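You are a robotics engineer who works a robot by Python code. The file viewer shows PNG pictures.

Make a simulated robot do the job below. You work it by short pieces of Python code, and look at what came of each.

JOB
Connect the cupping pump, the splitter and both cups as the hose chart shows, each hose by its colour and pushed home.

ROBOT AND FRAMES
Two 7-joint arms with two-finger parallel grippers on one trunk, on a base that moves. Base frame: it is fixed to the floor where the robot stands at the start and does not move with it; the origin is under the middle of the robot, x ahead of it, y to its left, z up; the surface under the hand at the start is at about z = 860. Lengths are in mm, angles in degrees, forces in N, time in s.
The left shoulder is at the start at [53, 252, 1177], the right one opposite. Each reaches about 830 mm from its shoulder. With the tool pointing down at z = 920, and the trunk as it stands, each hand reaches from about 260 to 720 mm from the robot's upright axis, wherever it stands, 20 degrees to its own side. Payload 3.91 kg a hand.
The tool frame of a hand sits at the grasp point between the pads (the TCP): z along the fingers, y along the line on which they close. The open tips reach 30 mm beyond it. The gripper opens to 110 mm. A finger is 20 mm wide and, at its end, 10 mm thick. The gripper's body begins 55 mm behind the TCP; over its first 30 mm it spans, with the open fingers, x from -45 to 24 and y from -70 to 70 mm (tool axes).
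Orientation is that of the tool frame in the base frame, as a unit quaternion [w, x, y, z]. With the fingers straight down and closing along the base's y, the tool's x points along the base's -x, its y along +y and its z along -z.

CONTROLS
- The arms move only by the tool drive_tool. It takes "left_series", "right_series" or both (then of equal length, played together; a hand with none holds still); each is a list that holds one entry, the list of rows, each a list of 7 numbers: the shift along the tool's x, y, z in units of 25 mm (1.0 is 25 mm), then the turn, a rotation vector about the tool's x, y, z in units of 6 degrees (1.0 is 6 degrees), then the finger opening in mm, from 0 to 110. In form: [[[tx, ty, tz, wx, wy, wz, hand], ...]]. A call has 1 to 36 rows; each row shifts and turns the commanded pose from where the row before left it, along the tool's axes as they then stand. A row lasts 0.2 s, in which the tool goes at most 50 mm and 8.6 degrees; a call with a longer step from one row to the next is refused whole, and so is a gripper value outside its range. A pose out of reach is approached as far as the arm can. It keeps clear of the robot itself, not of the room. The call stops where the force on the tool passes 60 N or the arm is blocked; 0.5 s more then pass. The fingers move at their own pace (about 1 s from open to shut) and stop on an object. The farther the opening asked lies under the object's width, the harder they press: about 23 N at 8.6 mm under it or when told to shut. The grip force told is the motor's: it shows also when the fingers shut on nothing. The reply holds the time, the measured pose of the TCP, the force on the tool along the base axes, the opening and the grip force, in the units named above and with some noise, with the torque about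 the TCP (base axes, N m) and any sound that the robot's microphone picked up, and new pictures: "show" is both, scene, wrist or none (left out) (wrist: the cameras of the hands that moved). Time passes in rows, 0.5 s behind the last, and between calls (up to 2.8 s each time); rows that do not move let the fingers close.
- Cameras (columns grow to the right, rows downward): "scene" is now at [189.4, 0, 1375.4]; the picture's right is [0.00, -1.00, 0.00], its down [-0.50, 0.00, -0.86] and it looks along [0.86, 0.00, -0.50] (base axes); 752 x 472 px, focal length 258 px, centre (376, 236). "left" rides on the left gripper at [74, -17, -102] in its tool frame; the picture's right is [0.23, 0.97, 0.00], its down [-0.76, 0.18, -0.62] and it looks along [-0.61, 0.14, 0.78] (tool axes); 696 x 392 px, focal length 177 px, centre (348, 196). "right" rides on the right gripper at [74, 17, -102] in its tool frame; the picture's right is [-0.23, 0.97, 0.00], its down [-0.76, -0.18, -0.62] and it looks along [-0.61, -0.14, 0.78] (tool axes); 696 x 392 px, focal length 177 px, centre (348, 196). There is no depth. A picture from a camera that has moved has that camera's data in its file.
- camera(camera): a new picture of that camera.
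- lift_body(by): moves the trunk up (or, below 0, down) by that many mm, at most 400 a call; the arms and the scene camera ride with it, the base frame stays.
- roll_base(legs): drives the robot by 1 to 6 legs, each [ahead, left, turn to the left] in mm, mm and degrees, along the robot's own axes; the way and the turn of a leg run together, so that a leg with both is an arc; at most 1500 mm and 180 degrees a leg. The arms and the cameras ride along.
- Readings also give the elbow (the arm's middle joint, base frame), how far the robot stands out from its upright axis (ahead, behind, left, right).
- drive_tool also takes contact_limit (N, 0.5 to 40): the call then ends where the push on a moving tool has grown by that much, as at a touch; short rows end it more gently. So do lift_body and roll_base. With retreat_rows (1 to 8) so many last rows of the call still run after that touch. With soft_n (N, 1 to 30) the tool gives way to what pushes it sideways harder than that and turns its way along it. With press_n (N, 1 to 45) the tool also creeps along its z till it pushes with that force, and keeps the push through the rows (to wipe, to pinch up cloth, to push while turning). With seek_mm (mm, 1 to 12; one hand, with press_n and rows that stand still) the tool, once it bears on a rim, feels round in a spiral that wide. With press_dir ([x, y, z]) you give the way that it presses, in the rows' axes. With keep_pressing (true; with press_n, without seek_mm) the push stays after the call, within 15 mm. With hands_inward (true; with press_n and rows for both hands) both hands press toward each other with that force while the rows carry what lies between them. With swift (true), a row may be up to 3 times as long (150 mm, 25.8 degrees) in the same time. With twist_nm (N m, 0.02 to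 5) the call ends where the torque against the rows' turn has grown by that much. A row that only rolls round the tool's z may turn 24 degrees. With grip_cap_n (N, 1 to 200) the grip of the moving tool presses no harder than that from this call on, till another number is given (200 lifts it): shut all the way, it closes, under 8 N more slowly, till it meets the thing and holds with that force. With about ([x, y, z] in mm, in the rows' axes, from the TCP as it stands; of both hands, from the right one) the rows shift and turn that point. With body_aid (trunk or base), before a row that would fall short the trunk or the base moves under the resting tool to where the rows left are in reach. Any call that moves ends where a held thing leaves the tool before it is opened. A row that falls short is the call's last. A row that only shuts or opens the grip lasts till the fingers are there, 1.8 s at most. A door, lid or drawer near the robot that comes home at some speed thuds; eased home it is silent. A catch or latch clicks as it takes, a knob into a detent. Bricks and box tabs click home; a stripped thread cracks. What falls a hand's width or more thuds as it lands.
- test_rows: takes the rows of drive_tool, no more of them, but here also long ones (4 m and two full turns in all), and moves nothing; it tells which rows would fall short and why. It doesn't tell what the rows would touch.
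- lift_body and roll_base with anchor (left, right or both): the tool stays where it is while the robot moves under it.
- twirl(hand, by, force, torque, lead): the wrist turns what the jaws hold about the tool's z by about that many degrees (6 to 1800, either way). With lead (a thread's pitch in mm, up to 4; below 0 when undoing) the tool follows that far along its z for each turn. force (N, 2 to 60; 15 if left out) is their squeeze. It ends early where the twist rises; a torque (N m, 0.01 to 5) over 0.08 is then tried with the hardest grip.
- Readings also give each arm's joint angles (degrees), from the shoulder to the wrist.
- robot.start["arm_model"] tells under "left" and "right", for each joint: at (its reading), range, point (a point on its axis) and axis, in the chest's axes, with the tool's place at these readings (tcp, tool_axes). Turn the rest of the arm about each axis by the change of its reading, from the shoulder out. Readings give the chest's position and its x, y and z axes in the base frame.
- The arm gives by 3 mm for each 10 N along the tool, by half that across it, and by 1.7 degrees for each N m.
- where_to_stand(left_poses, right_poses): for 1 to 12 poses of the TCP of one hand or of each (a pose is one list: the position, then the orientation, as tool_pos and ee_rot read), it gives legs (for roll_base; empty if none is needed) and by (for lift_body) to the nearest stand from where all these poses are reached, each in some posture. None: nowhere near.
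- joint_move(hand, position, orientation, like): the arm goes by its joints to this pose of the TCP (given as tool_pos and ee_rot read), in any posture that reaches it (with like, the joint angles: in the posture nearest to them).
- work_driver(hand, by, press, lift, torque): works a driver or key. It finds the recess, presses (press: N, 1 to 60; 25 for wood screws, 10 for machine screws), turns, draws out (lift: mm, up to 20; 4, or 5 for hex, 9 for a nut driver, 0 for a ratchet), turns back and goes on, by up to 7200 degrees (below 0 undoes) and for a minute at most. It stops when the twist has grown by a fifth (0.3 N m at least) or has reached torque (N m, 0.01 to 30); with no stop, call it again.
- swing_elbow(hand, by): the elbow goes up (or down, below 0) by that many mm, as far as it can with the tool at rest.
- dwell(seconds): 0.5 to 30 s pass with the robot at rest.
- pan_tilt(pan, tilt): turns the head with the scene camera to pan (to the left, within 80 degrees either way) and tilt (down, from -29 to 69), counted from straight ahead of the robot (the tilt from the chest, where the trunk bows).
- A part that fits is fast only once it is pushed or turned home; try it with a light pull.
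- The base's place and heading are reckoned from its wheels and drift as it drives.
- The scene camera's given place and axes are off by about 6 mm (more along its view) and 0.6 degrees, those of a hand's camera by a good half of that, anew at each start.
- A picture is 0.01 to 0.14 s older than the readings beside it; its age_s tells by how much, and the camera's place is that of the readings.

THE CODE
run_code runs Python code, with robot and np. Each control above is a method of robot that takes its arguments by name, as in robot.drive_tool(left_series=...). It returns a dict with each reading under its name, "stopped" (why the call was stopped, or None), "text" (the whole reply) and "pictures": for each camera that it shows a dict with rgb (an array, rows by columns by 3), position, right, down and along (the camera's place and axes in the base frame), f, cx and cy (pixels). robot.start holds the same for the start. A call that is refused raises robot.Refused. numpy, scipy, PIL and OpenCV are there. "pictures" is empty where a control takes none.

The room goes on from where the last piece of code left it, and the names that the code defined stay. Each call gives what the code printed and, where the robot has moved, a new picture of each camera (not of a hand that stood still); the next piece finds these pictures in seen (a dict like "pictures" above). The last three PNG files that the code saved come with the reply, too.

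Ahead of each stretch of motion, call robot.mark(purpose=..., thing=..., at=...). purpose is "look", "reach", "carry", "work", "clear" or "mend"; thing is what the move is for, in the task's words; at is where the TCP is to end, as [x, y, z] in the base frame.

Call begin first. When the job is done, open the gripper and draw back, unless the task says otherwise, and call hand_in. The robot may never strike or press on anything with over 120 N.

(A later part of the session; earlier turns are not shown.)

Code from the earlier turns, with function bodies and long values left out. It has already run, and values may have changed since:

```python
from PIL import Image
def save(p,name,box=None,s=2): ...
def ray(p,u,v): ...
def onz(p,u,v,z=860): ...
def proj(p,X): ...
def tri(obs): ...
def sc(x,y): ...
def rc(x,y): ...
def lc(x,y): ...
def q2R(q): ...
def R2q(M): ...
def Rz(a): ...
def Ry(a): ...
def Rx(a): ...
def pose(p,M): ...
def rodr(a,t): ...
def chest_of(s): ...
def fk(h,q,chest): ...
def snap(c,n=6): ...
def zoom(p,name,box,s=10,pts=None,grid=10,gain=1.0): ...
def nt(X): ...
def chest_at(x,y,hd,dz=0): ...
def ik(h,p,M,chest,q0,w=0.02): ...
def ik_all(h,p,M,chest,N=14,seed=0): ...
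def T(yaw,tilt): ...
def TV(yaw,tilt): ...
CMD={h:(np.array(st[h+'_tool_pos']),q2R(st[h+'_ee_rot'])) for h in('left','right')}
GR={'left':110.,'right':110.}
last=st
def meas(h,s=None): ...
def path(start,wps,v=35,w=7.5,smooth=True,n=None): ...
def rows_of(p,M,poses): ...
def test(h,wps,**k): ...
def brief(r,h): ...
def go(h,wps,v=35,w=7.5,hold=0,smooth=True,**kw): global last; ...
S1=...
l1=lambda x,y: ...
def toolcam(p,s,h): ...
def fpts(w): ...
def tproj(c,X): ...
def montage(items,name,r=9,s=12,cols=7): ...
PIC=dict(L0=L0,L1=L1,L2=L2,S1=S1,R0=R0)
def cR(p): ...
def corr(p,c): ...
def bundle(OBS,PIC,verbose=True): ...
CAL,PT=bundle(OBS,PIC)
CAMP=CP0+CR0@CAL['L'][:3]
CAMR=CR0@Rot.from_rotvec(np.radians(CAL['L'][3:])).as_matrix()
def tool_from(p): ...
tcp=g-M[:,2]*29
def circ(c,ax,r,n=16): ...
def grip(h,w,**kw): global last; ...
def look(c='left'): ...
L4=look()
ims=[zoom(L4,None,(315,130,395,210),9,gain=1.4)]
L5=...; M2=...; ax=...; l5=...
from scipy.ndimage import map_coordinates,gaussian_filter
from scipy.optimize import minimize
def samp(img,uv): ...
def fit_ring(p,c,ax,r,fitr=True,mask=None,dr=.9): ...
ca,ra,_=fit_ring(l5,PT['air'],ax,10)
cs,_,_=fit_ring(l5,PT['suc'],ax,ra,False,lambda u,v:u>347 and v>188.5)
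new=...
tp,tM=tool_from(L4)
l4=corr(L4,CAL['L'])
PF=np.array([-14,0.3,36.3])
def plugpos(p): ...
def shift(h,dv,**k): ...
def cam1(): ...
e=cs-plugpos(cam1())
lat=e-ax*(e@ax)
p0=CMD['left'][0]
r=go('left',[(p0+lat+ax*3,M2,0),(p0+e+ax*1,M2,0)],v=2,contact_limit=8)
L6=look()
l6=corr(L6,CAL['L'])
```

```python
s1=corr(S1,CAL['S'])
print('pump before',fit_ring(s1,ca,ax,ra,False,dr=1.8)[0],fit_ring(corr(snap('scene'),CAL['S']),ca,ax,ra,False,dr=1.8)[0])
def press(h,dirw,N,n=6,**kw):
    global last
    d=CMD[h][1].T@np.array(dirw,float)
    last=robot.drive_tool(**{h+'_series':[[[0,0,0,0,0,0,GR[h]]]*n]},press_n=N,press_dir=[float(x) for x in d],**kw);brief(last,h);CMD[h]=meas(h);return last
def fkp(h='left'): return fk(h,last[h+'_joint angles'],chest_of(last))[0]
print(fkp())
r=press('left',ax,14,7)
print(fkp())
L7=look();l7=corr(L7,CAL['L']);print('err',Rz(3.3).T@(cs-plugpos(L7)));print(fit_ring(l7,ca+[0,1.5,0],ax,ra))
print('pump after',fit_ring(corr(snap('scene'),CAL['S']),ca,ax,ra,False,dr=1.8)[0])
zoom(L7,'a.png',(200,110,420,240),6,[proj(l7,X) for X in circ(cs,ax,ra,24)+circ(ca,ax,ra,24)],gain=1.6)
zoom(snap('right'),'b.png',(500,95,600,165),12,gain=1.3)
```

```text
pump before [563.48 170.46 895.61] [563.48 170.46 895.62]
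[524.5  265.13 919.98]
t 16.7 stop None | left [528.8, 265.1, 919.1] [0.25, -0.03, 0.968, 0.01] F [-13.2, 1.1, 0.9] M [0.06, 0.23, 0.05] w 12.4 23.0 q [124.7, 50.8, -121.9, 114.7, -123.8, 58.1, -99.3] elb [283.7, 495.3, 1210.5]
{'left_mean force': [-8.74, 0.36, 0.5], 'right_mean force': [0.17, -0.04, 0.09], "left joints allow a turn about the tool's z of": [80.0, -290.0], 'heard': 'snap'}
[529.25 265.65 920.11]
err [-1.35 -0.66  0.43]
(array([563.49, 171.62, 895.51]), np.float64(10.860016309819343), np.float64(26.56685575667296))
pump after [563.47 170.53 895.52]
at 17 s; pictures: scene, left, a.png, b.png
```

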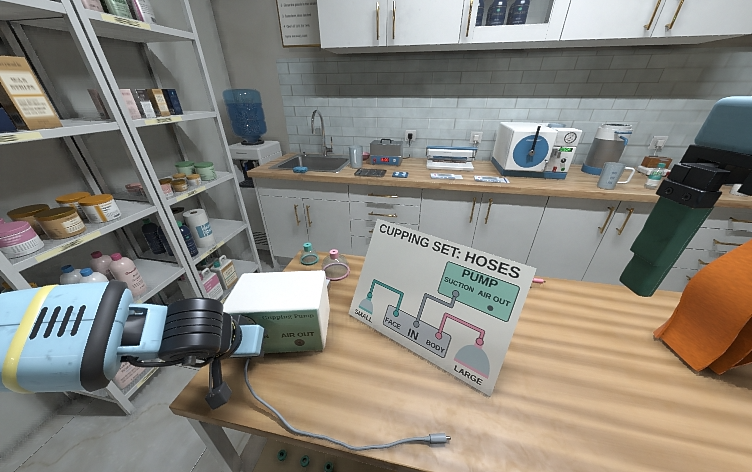

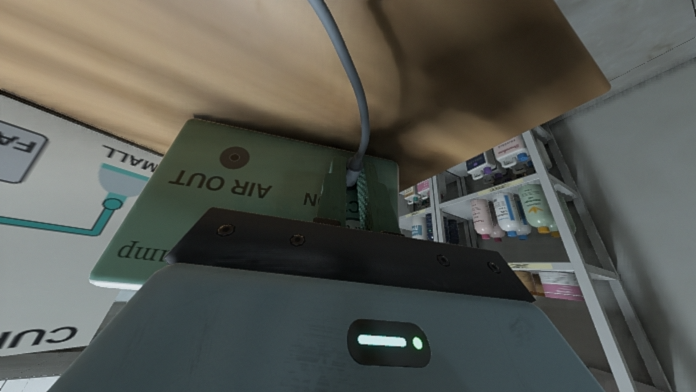

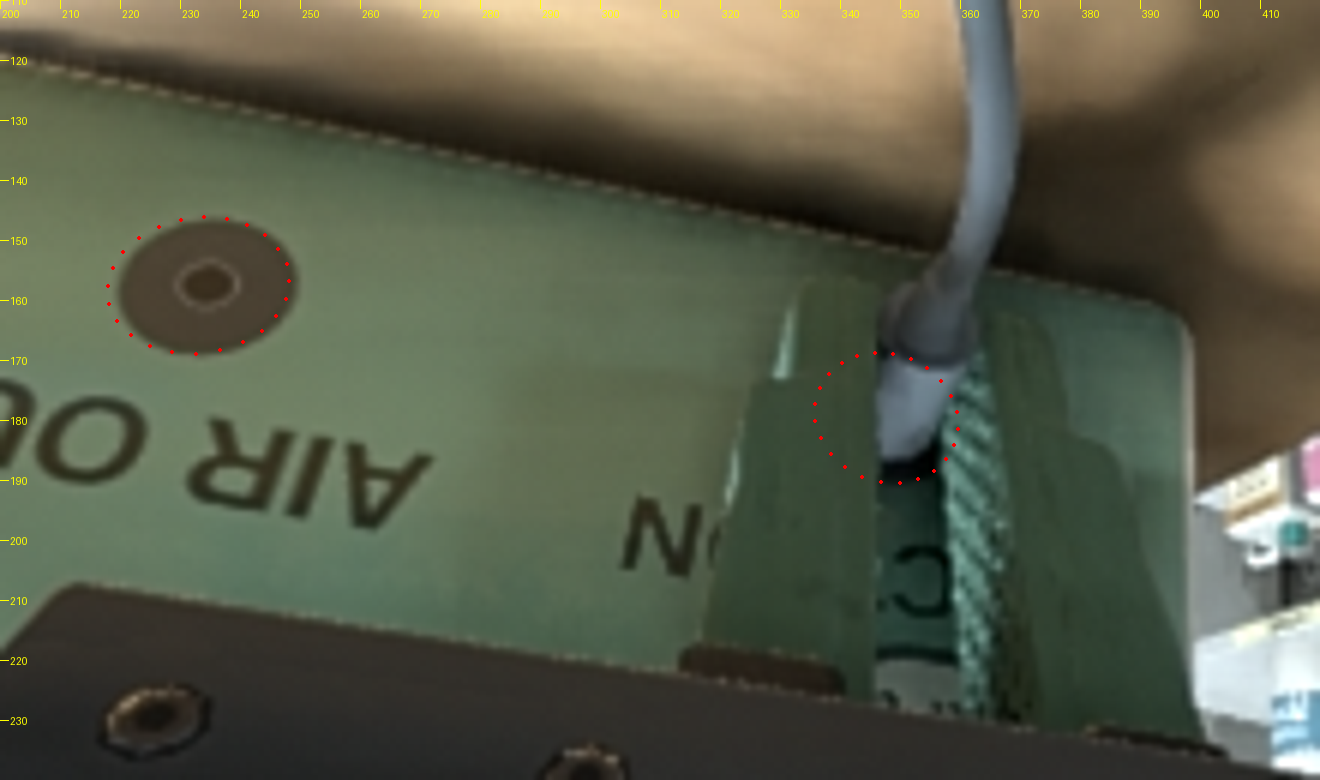

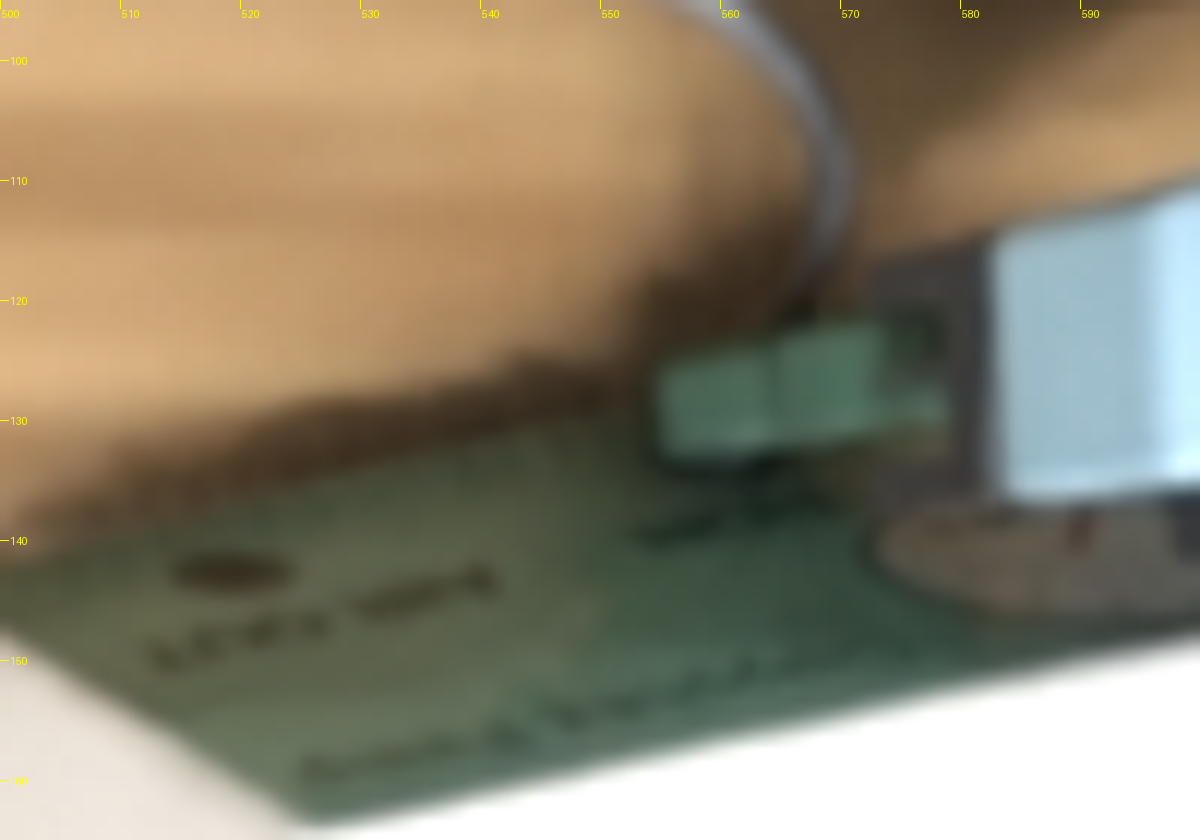

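```python
robot.mark(purpose='work',thing='light pull on grey hose at SUCTION',at=list(CMD['left'][0]-ax*2))
r=shift('left',-ax*1.5,hold=2);print(fkp())
```

```text
t 17.4 stop None | left [528.6, 265.0, 918.7] [0.254, -0.029, 0.967, 0.01] F [-11.3, 1.6, 2.0] M [0.07, 0.18, 0.0] w 12.4 23.4 q [124.5, 50.9, -121.9, 115.1, -124.7, 58.3, -98.7] elb [283.7, 495.3, 1210.5]
{'left_mean force': [-10.7, 0.4, 0.73], 'right_mean force': [0.51, -0.02, 0.47], "left joints allow a turn about the tool's z of": [80.0, -290.0]}
[528.67 265.54 919.2 ]
at 17 s; pictures: scene
```

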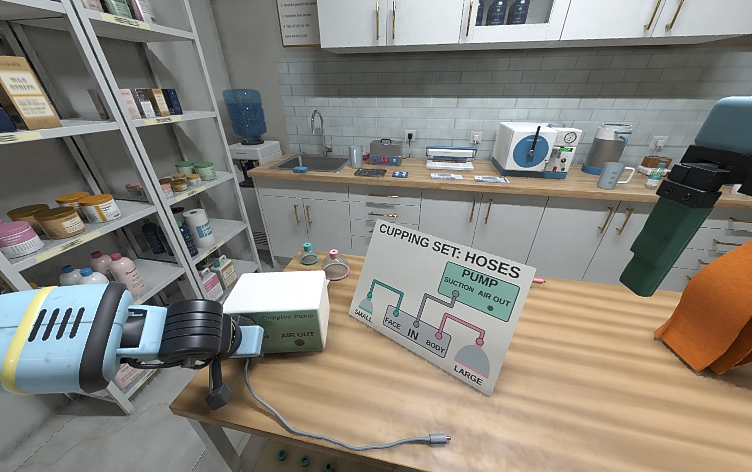

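```python
r=press('left',-ax,3.5,4);print(fkp())
```

```text
t 18.4 stop None | left [526.9, 265.3, 919.0] [0.26, -0.03, 0.965, 0.01] F [6.5, 1.7, -2.7] M [0.06, -0.06, 0.01] w 12.4 23.3 q [124.3, 51.4, -121.8, 116.2, -126.5, 58.7, -97.4] elb [280.0, 497.3, 1208.8]
{'left_mean force': [2.38, 1.25, -2.66], 'right_mean force': [-0.01, -0.09, 0.03], "left joints allow a turn about the tool's z of": [80.0, -290.0]}
[528.12 265.99 918.22]
at 18 s; pictures: scene
```

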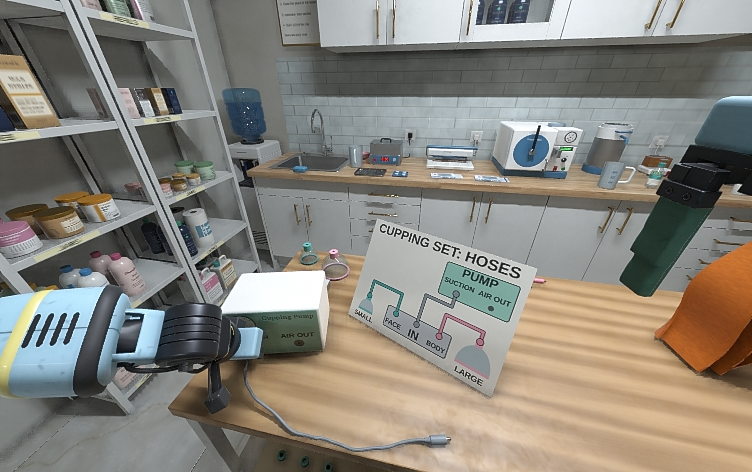

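```python
S3=snap('scene');s3=corr(S3,CAL['S'])
zoom(S3,'a.png',(415,422,470,454),18)
a=onz(s3,434.5,440.3,867.3);b=onz(s3,447.5,439.3,867.3);print(a,b)
Ms=CMD['left'][1];ps=CMD['left'][0]
M=T(-87,30);pre=(a+b)/2-M[:,2]*(29+35)
wp=[(ps-Ms[:,2]*50,Ms,34),([430,80,975],T(-50,30),34),(pre,M,34)]
test('left',wp+[(pre+M[:,2]*35,M,34)])
```

```text
[396.01 -92.3  867.3 ] [ 397.34 -114.1   867.3 ]
16 every row is in reach
at 18 s; pictures: scene, a.png
```

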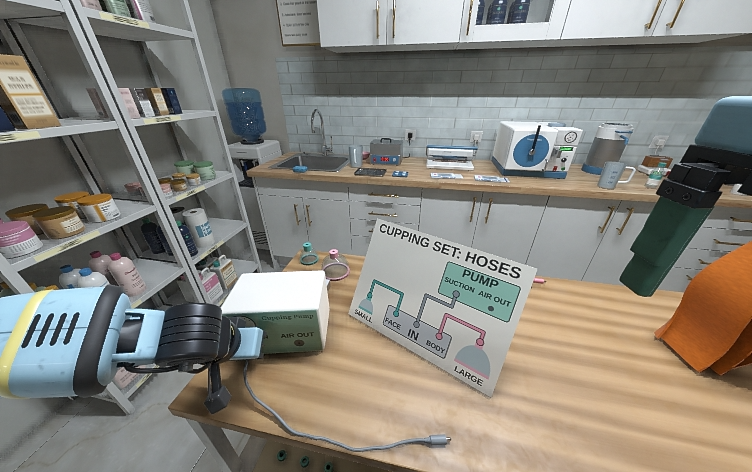

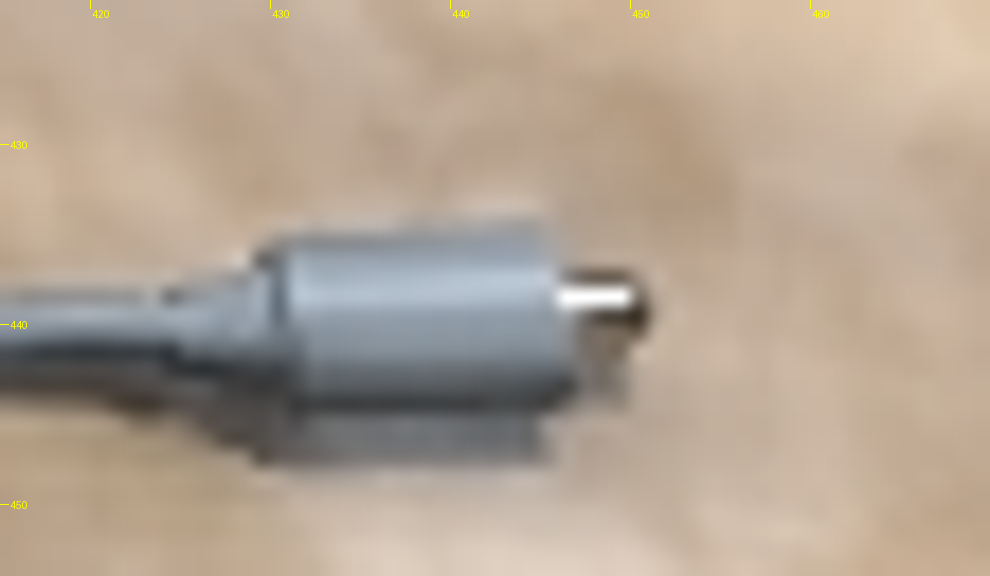

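```python
a=onz(s3,430.3,440,867.3);b=onz(s3,445.8,439.3,867.3);d=(b-a)/np.linalg.norm(b-a);yaw=np.degrees(np.arctan2(d[1],d[0]));print(a,b,yaw)
M=T(yaw,30);tcp=(a+b)/2-d*1-M[:,2]*29
robot.mark(purpose='clear',thing='grey hose at pump SUCTION',at=list(ps-Ms[:,2]*50))
grip('left',32)
def sync(h='left'):
    p,Mx,_=fk(h,last[h+'_joint angles'],chest_of(last));CMD[h]=((p+meas(h)[0])/2,meas(h)[1])
sync();ps,Ms=CMD['left']
robot.mark(purpose='reach',thing='grey hose, splitter end',at=list(tcp))
go('left',[(ps-Ms[:,2]*50,Ms,32),([425,60,970],T(-60,30),32),(tcp-M[:,2]*50,M,32),(tcp-M[:,2]*22,M,32)])
L8=look();l8=corr(L8,CAL['L']);print(tool_from(L8)[0],fkp(),CMD['left'][0])
zoom(L8,'a.png',(315,115,395,195),12,[proj(l8,X) for X in circ(a,d,6.8)+circ(b,d,6.8)],gain=1.4)
zoom(snap('right'),'b.png',(500,85,600,155),10,gain=1.3)
```

```text
[396.45 -85.44 867.3 ] [ 397.35 -111.29  867.3 ] -88.00533517358164
t 19.9 stop None | left [526.9, 265.2, 918.9] [0.261, -0.029, 0.965, 0.011] F [-0.2, -0.1, 0.3] M [0.02, -0.01, 0.04] w 32.3 0.2 q [124.2, 51.4, -121.7, 116.0, -126.5, 58.6, -97.5] elb [280.0, 497.3, 1208.8]
{'left_mean force': [-0.04, -0.07, 0.12], 'right_mean force': [0.11, -0.22, 0.03], "left joints allow a turn about the tool's z of": [80.0, -290.0]}
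t 23.5 stop None | left [393.5, -73.1, 916.7] [0.186, 0.672, 0.692, -0.187] F [0.4, -0.1, 0.4] M [0.0, 0.03, 0.05] w 32.3 0.0 q [120.3, 13.6, -115.3, 109.3, -94.9, 35.1, -171.2] elb [382.0, 305.6, 1204.9]
{"left joints allow a turn about the tool's z of": [0.0, -350.0]}
[394.39 -72.6  914.95] [392.43 -72.58 915.94] [395.98 -71.88 911.47]
at 23 s; pictures: scene, left, a.png, b.png
```

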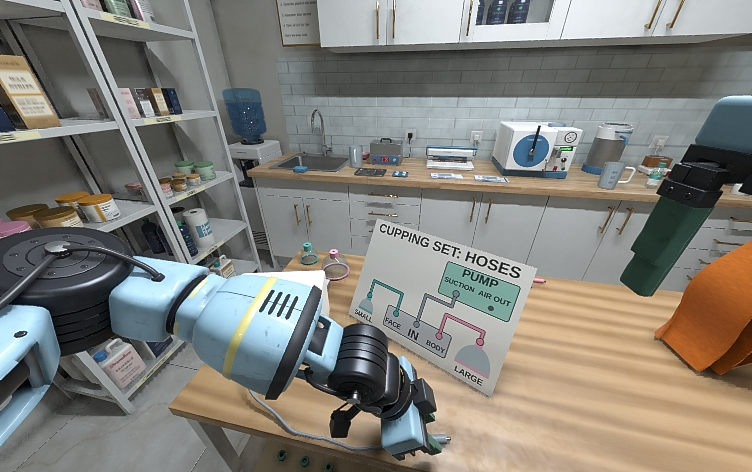

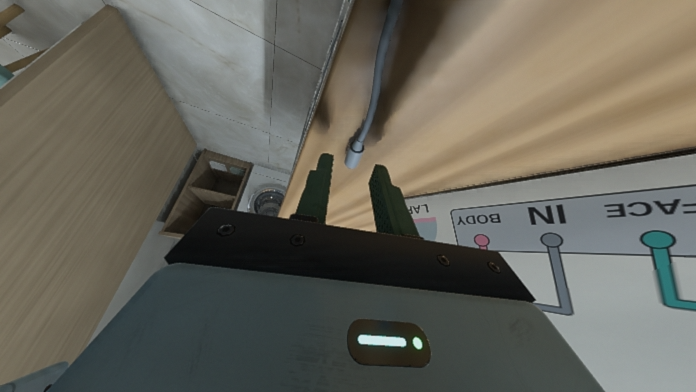

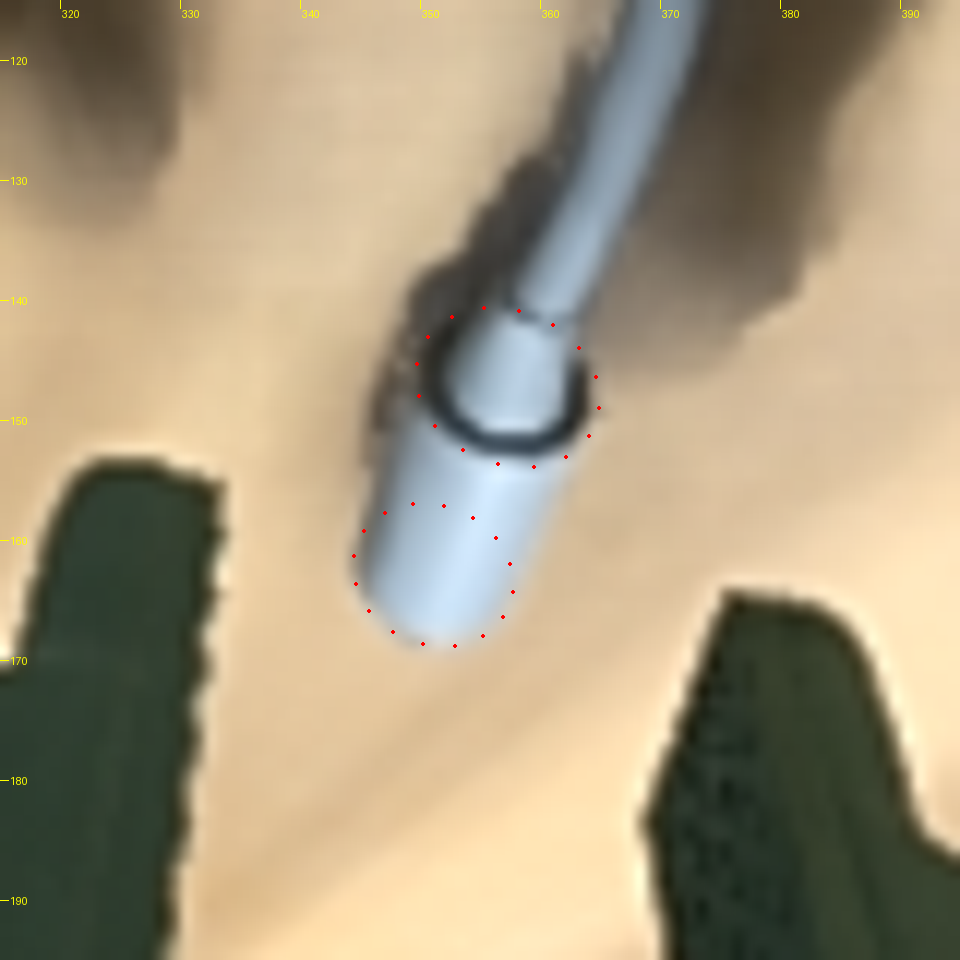

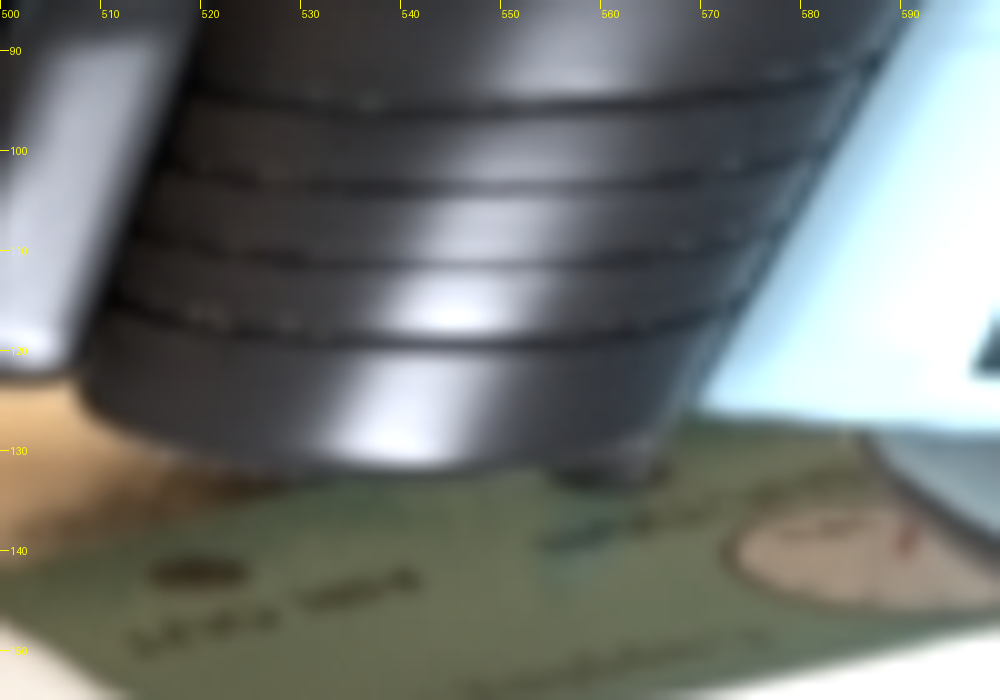

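```python
CMD['left']=(tool_from(L8)[0]+[0,0,.3],tool_from(L8)[1])
test('left',[(tcp,M,32)],v=5)
r=go('left',[(tcp,M,32)],v=5,contact_limit=4)
L9=look();l9=corr(L9,CAL['L']);print(tool_from(L9)[0],fkp(),tcp)
zoom(L9,'a.png',(315,130,395,210),12,[proj(l9,X) for X in circ(a,d,6.8)+circ(b,d,6.8)],gain=1.4)
```

```text
7 every row is in reach
t 25.2 stop None | left [394.5, -83.2, 890.4] [0.186, 0.67, 0.696, -0.179] F [-0.8, 0.0, -0.1] M [-0.03, -0.01, -0.02] w 32.3 0.2 q [117.7, 11.0, -116.6, 106.5, -98.9, 34.3, -168.6] elb [384.8, 289.4, 1192.0]
{"left joints allow a turn about the tool's z of": [0.0, -360.0]}
[395.19 -83.77 891.89] [394.58 -82.74 892.14] [396.36 -82.87 892.41]
at 25 s; pictures: scene, left, a.png
```

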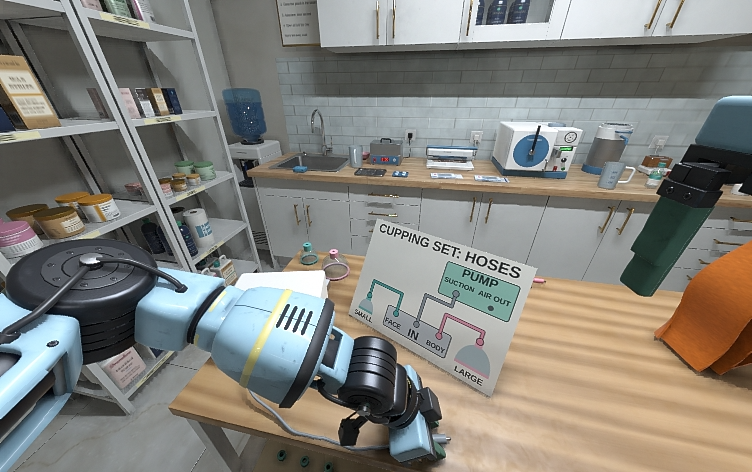

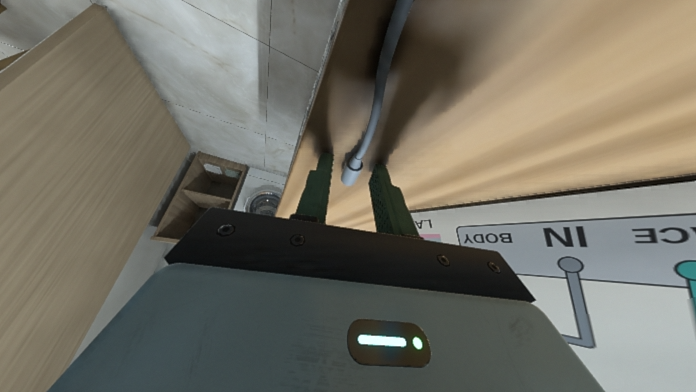

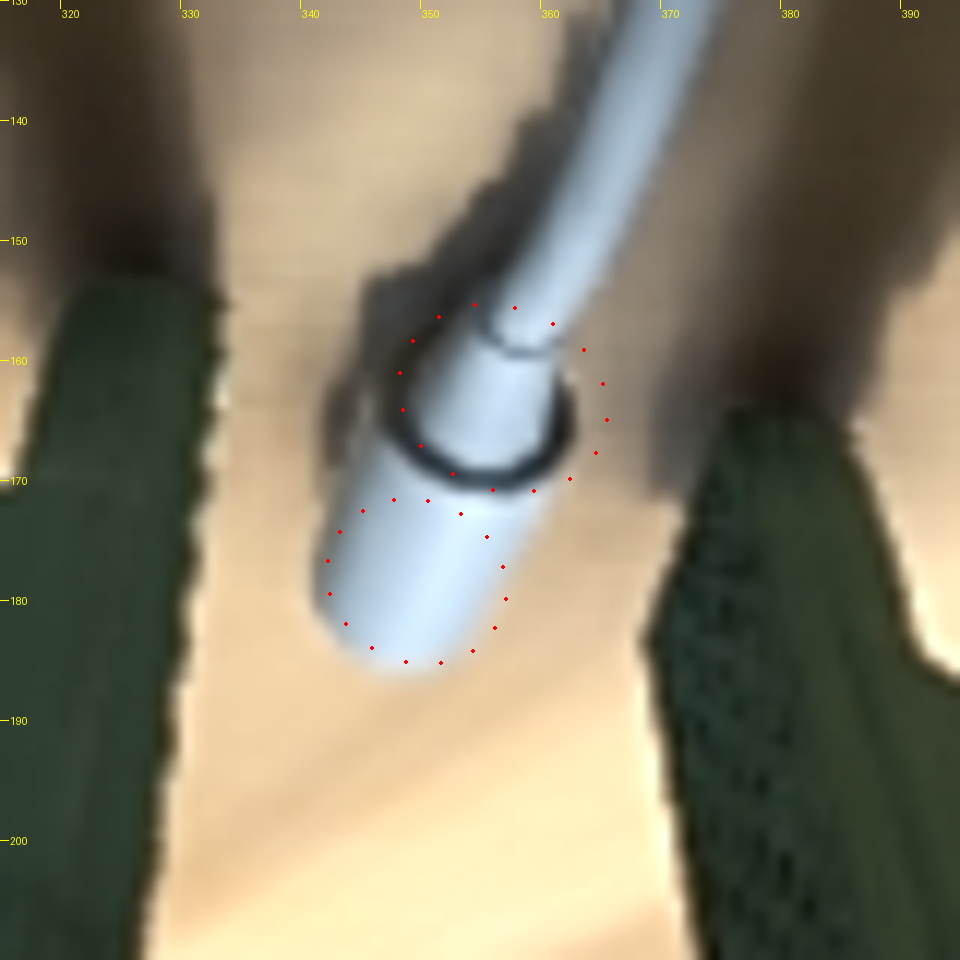

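```python
r=grip('left',0)
if 8<r['left_gripper_width']<16:
    wp=[(tcp+[3,25,60],T(-80,28),0),([415,160,1030],T(-25,15),0),([420,270,1090],T(20,0),0)]
    t_=test('left',wp)
    if 'every row' in t_['text']:
        robot.mark(purpose='carry',thing='grey hose to splitter IN',at=[780,232,918])
        go('left',wp)
        La=look();zoom(La,'a.png',(315,130,395,210),9,gain=1.4)
        save(snap('scene'),'b.png',None,1.5)
```

```text
t 26.0 stop None | left [394.3, -83.5, 890.4] [0.184, 0.67, 0.697, -0.177] F [-0.4, 0.4, 0.1] M [-0.02, -0.01, 0.0] w 12.2 22.5 q [118.3, 10.4, -117.2, 106.3, -98.2, 34.1, -168.5] elb [383.2, 286.4, 1196.8]
{'left_mean force': [0.36, -0.22, 0.12], 'right_mean force': [-0.25, -0.09, 0.06], "left joints allow a turn about the tool's z of": [0.0, -360.0]}
17 every row is in reach
t 27.2 stop stopped in row 4 (left hand): the held thing left the tool; the commanded pose is now the measured one | left [400.6, -14.3, 967.2] [0.177, 0.553, 0.804, -0.131] F [-0.8, -0.3, -0.7] M [0.0, 0.02, 0.03] w 0.2 15.6 q [130.4, 21.0, -115.1, 119.6, -98.1, 43.2, -147.0] elb [363.7, 346.0, 1260.6]
{"left joints allow a turn about the tool's z of": [20.0, -330.0], 'stopped in row 4 (left hand)': 'the held thing left the tool; the commanded pose is now the measured one'}
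at 27 s; pictures: scene, left, a.png, b.png
```

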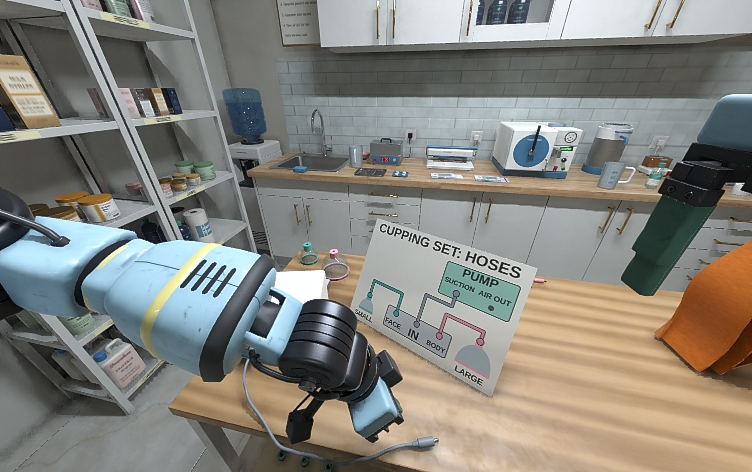

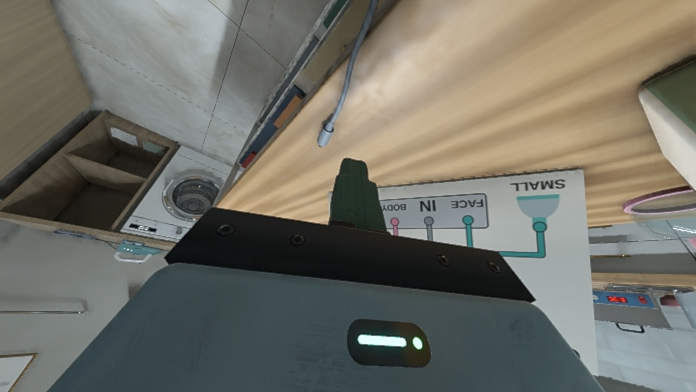

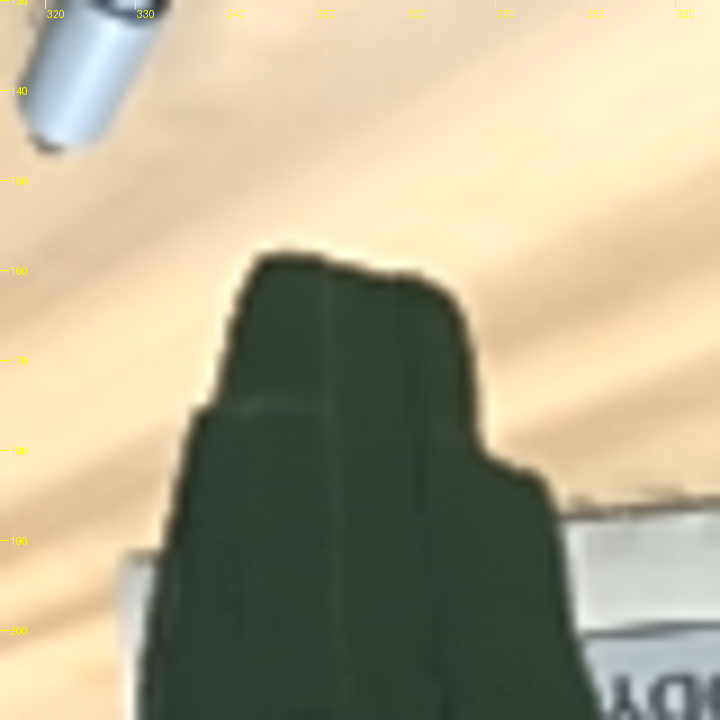

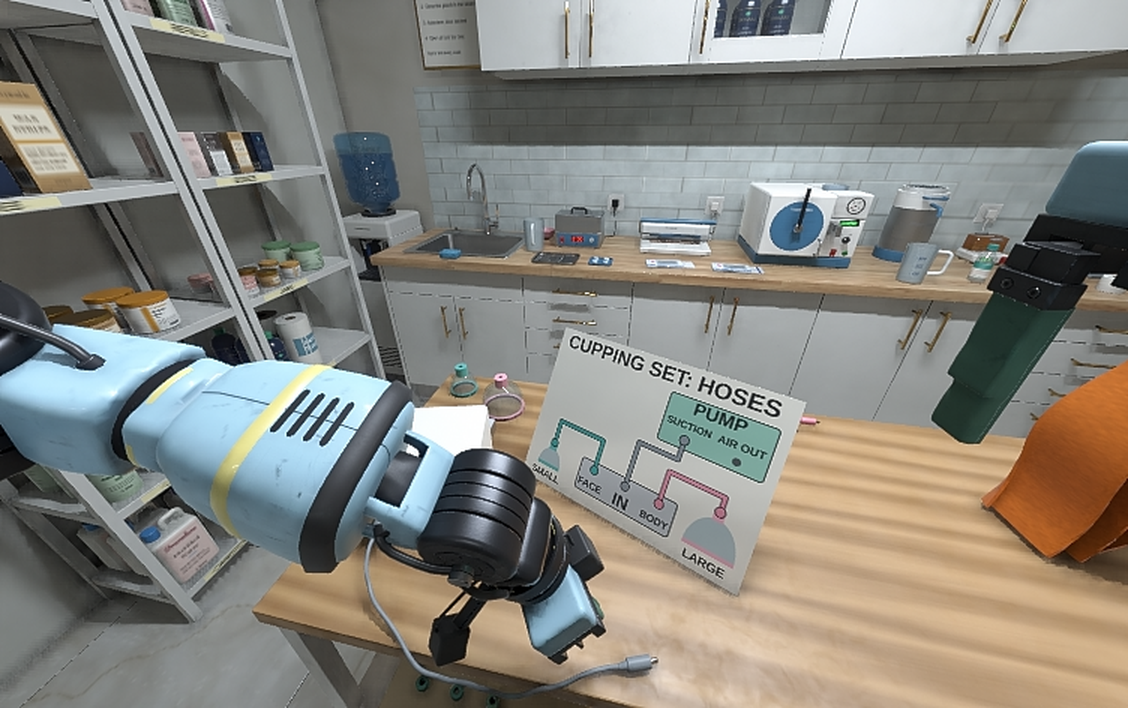

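```python
S4=snap('scene');s4=corr(S4,CAL['S']);la=corr(La,CAL['L'])
a=onz(s4,418.8,443.4,867.3);b=onz(s4,434,440.8,867.3);d=(b-a)/np.linalg.norm(b-a);yaw=np.degrees(np.arctan2(d[1],d[0]));print(a,b,yaw,nt(a),nt(b))
zoom(S4,'a.png',(400,425,455,460),18,[proj(s4,X) for X in circ(a,d,6.8)+circ(b,d,6.8)])
zoom(La,'b.png',(300,105,355,155),16,[proj(la,X) for X in circ(a,d,6.8)+circ(b,d,6.8)])
zoom(snap('right'),'c.png',(380,20,640,180),5,gain=1.2)
```

```text
[391.33 -65.44 867.3 ] [394.85 -90.99 867.3 ] -82.15858359095925 [396.  15. 867.] [405.  -9. 867.]
at 27 s; pictures: a.png, b.png, c.png
```

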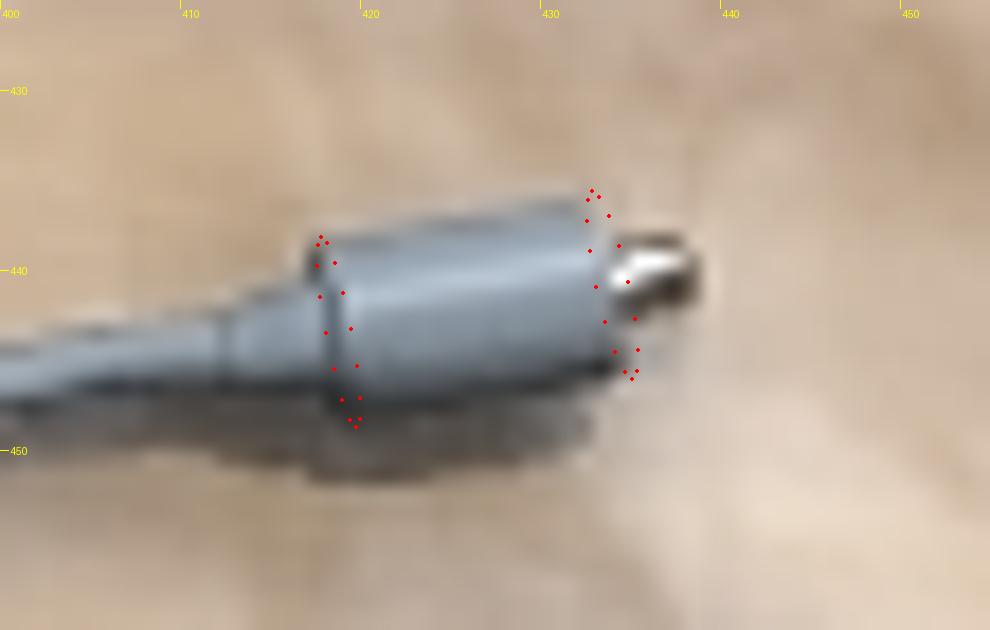

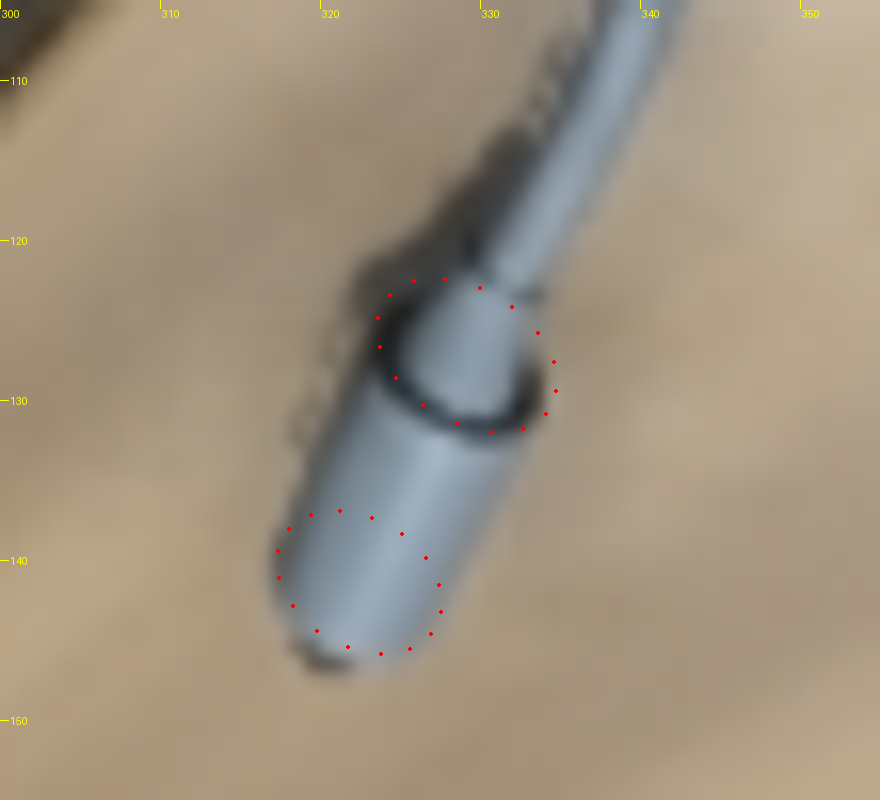

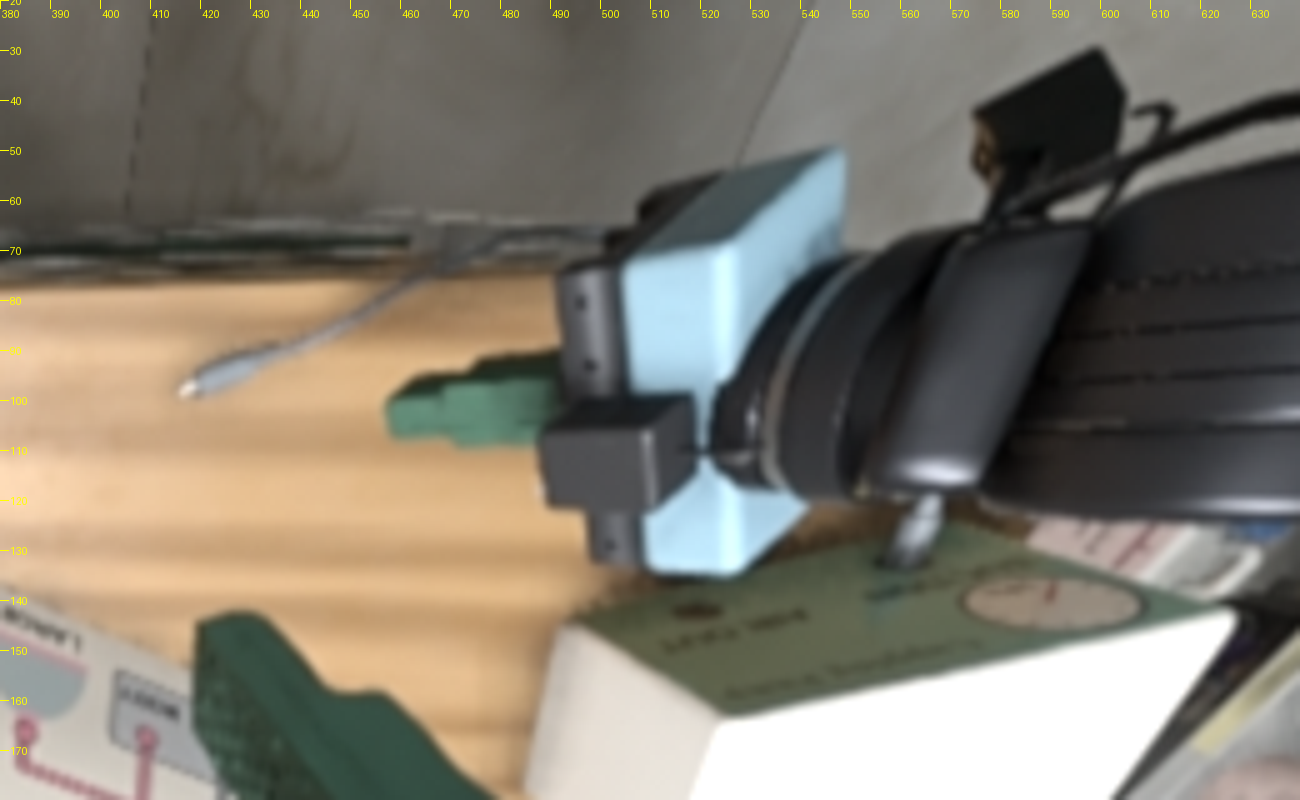

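```python
M=T(yaw,17);tcp=(a+b)/2-d*1.8-M[:,2]*26.2
sync()
t_=test('left',[(tcp+[0,0,25]-d*8,M,32),(tcp+[0,0,8],M,32),(tcp-[0,0,4],M,32)])
robot.mark(purpose='mend',thing='grey hose, splitter end',at=list(tcp))
go('left',[(tcp+[0,0,28]-d*10,M,32),(tcp+[0,0,14],M,32)],v=22)
sync()
r=go('left',[(tcp-[0,0,4],M,32)],v=2.5,contact_limit=2.5)
L9=look();l9=corr(L9,CAL['L']);print(tool_from(L9)[0],fkp(),tcp)
zoom(L9,'a.png',(315,130,395,210),12,[proj(l9,X) for X in circ(a,d,6.5)+circ(b,d,6.5)],gain=1.4)
```

```text
4 every row is in reach
t 28.7 stop None | left [391.7, -69.3, 905.6] [0.112, 0.65, 0.745, -0.1] F [-0.7, 0.5, 1.0] M [0.02, -0.03, -0.02] w 32.3 0.0 q [123.1, 6.6, -116.0, 105.8, -91.3, 46.8, -163.4] elb [382.8, 264.2, 1224.8]
{"left joints allow a turn about the tool's z of": [0.0, -340.0]}
t 30.9 stop stopped in row 8 (left hand): the force on the tool changed by as much as was asked; the commanded pose now lies on the row's line, as far along as the tool got | left [392.0, -68.7, 891.6] [0.111, 0.651, 0.745, -0.094] F [0.9, 0.3, 0.2] M [0.05, 0.04, 0.01] w 32.3 0.0 q [122.8, 5.6, -118.0, 105.3, -92.9, 45.4, -162.2] elb [384.5, 256.7, 1220.0]
{"left joints allow a turn about the tool's z of": [10.0, -340.0], 'stopped in row 8 (left hand)': "the force on the tool changed by as much as was asked; the commanded pose now lies on the row's line, as far along as the tool got"}
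[393.11 -70.22 891.92] [391.92 -68.08 891.02] [391.8  -68.84 892.36]
at 31 s; pictures: scene, left, a.png
```

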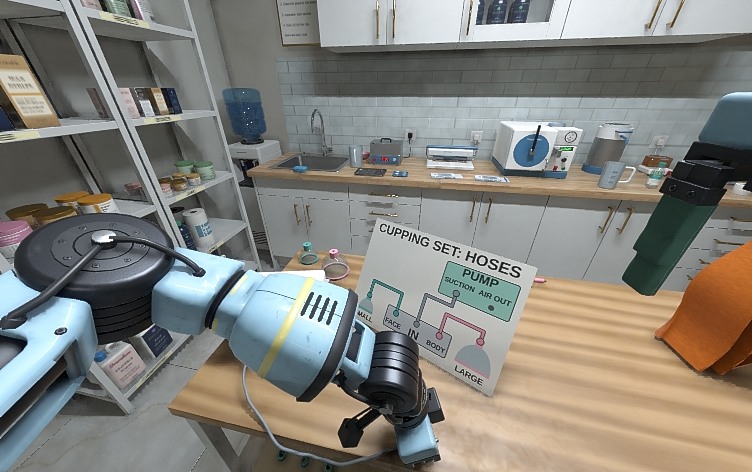

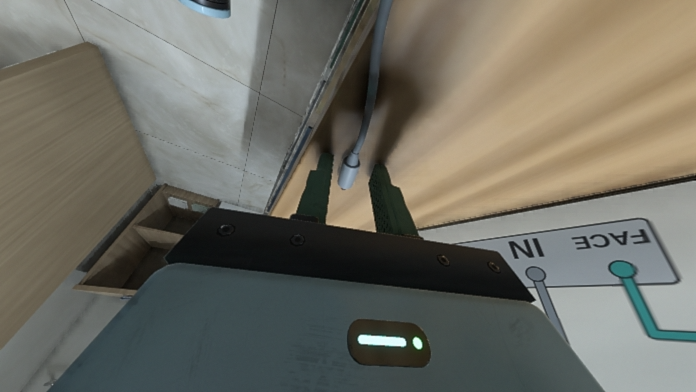

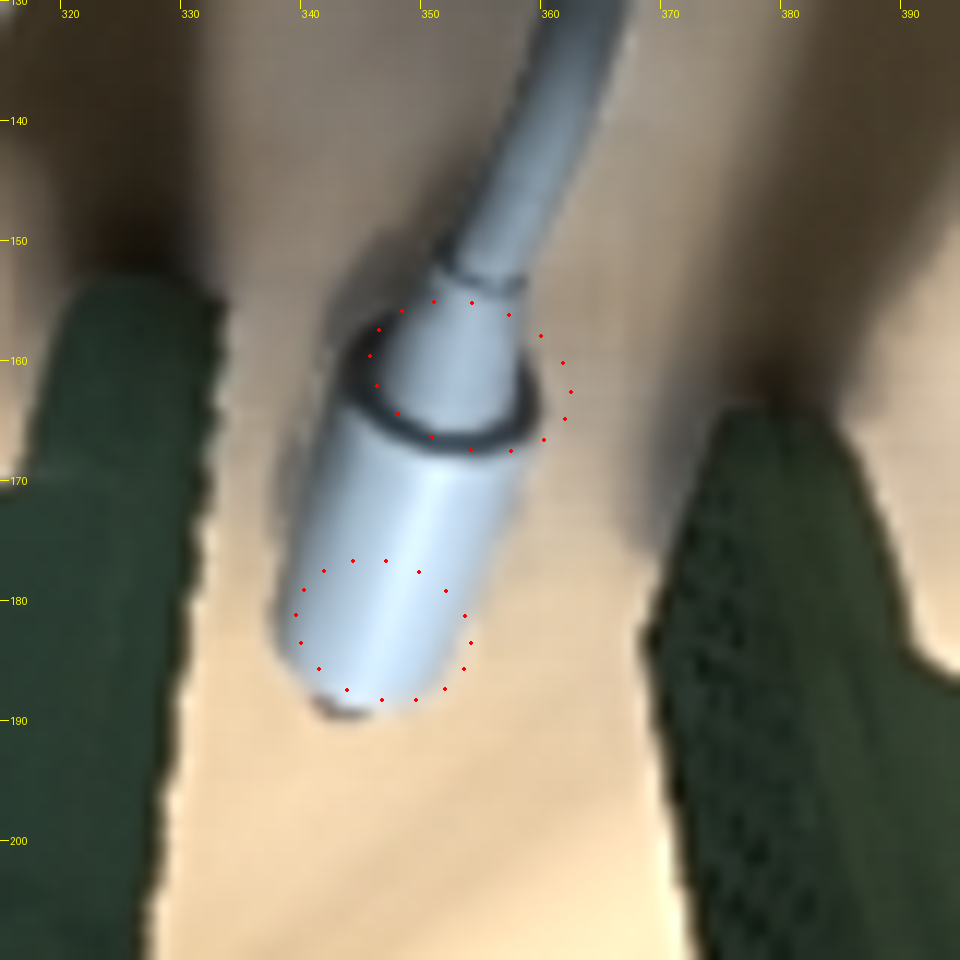

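```python
r=grip('left',0);sync()
Lg=look();i1=zoom(Lg,None,(325,140,385,200),11,gain=1.4)
if 8<r['left_gripper_width']<16:
    wp=[(tcp+[6,8,60],T(yaw+2,17),0),([415,90,1030],T(-45,8),0),([420,270,1095],T(20,0),0)]
    t_=test('left',wp,v=22,w=5)
    if 'every row' in t_['text']:
        robot.mark(purpose='carry',thing='grey hose to splitter IN',at=[780,234,910])
        go('left',wp,v=22,w=5)
        La=look();i2=zoom(La,None,(325,140,385,200),11,gain=1.4)
        def side(ims,name):
            im=Image.new('RGB',(sum(i.width for i in ims),max(i.height for i in ims)));x=0
            for i in ims: im.paste(i,(x,0));x+=i.width
            im.save(name)
        side([i1,i2],'a.png')
```

```text
t 31.9 stop None | left [392.0, -68.7, 891.6] [0.111, 0.651, 0.745, -0.094] F [-0.9, -0.8, 0.3] M [0.01, 0.03, -0.03] w 12.8 22.3 q [122.8, 5.6, -118.0, 105.3, -92.9, 45.4, -162.2] elb [384.5, 256.7, 1220.0]
{'left_mean force': [0.2, -0.08, 0.0], 'right_mean force': [0.03, 0.09, -0.08], "left joints allow a turn about the tool's z of": [10.0, -340.0]}
25 every row is in reach
t 37.3 stop None | left [417.2, 269.4, 1095.2] [-0.002, -0.177, 0.984, -0.002] F [0.2, 0.3, -0.5] M [-0.02, -0.04, 0.01] w 12.8 23.1 q [150.1, 56.0, -115.0, 117.8, -68.9, 86.9, -103.0] elb [229.5, 513.9, 1290.0]
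{"left joints allow a turn about the tool's z of": [70.0, -280.0]}
at 37 s; pictures: scene, left, a.png
```

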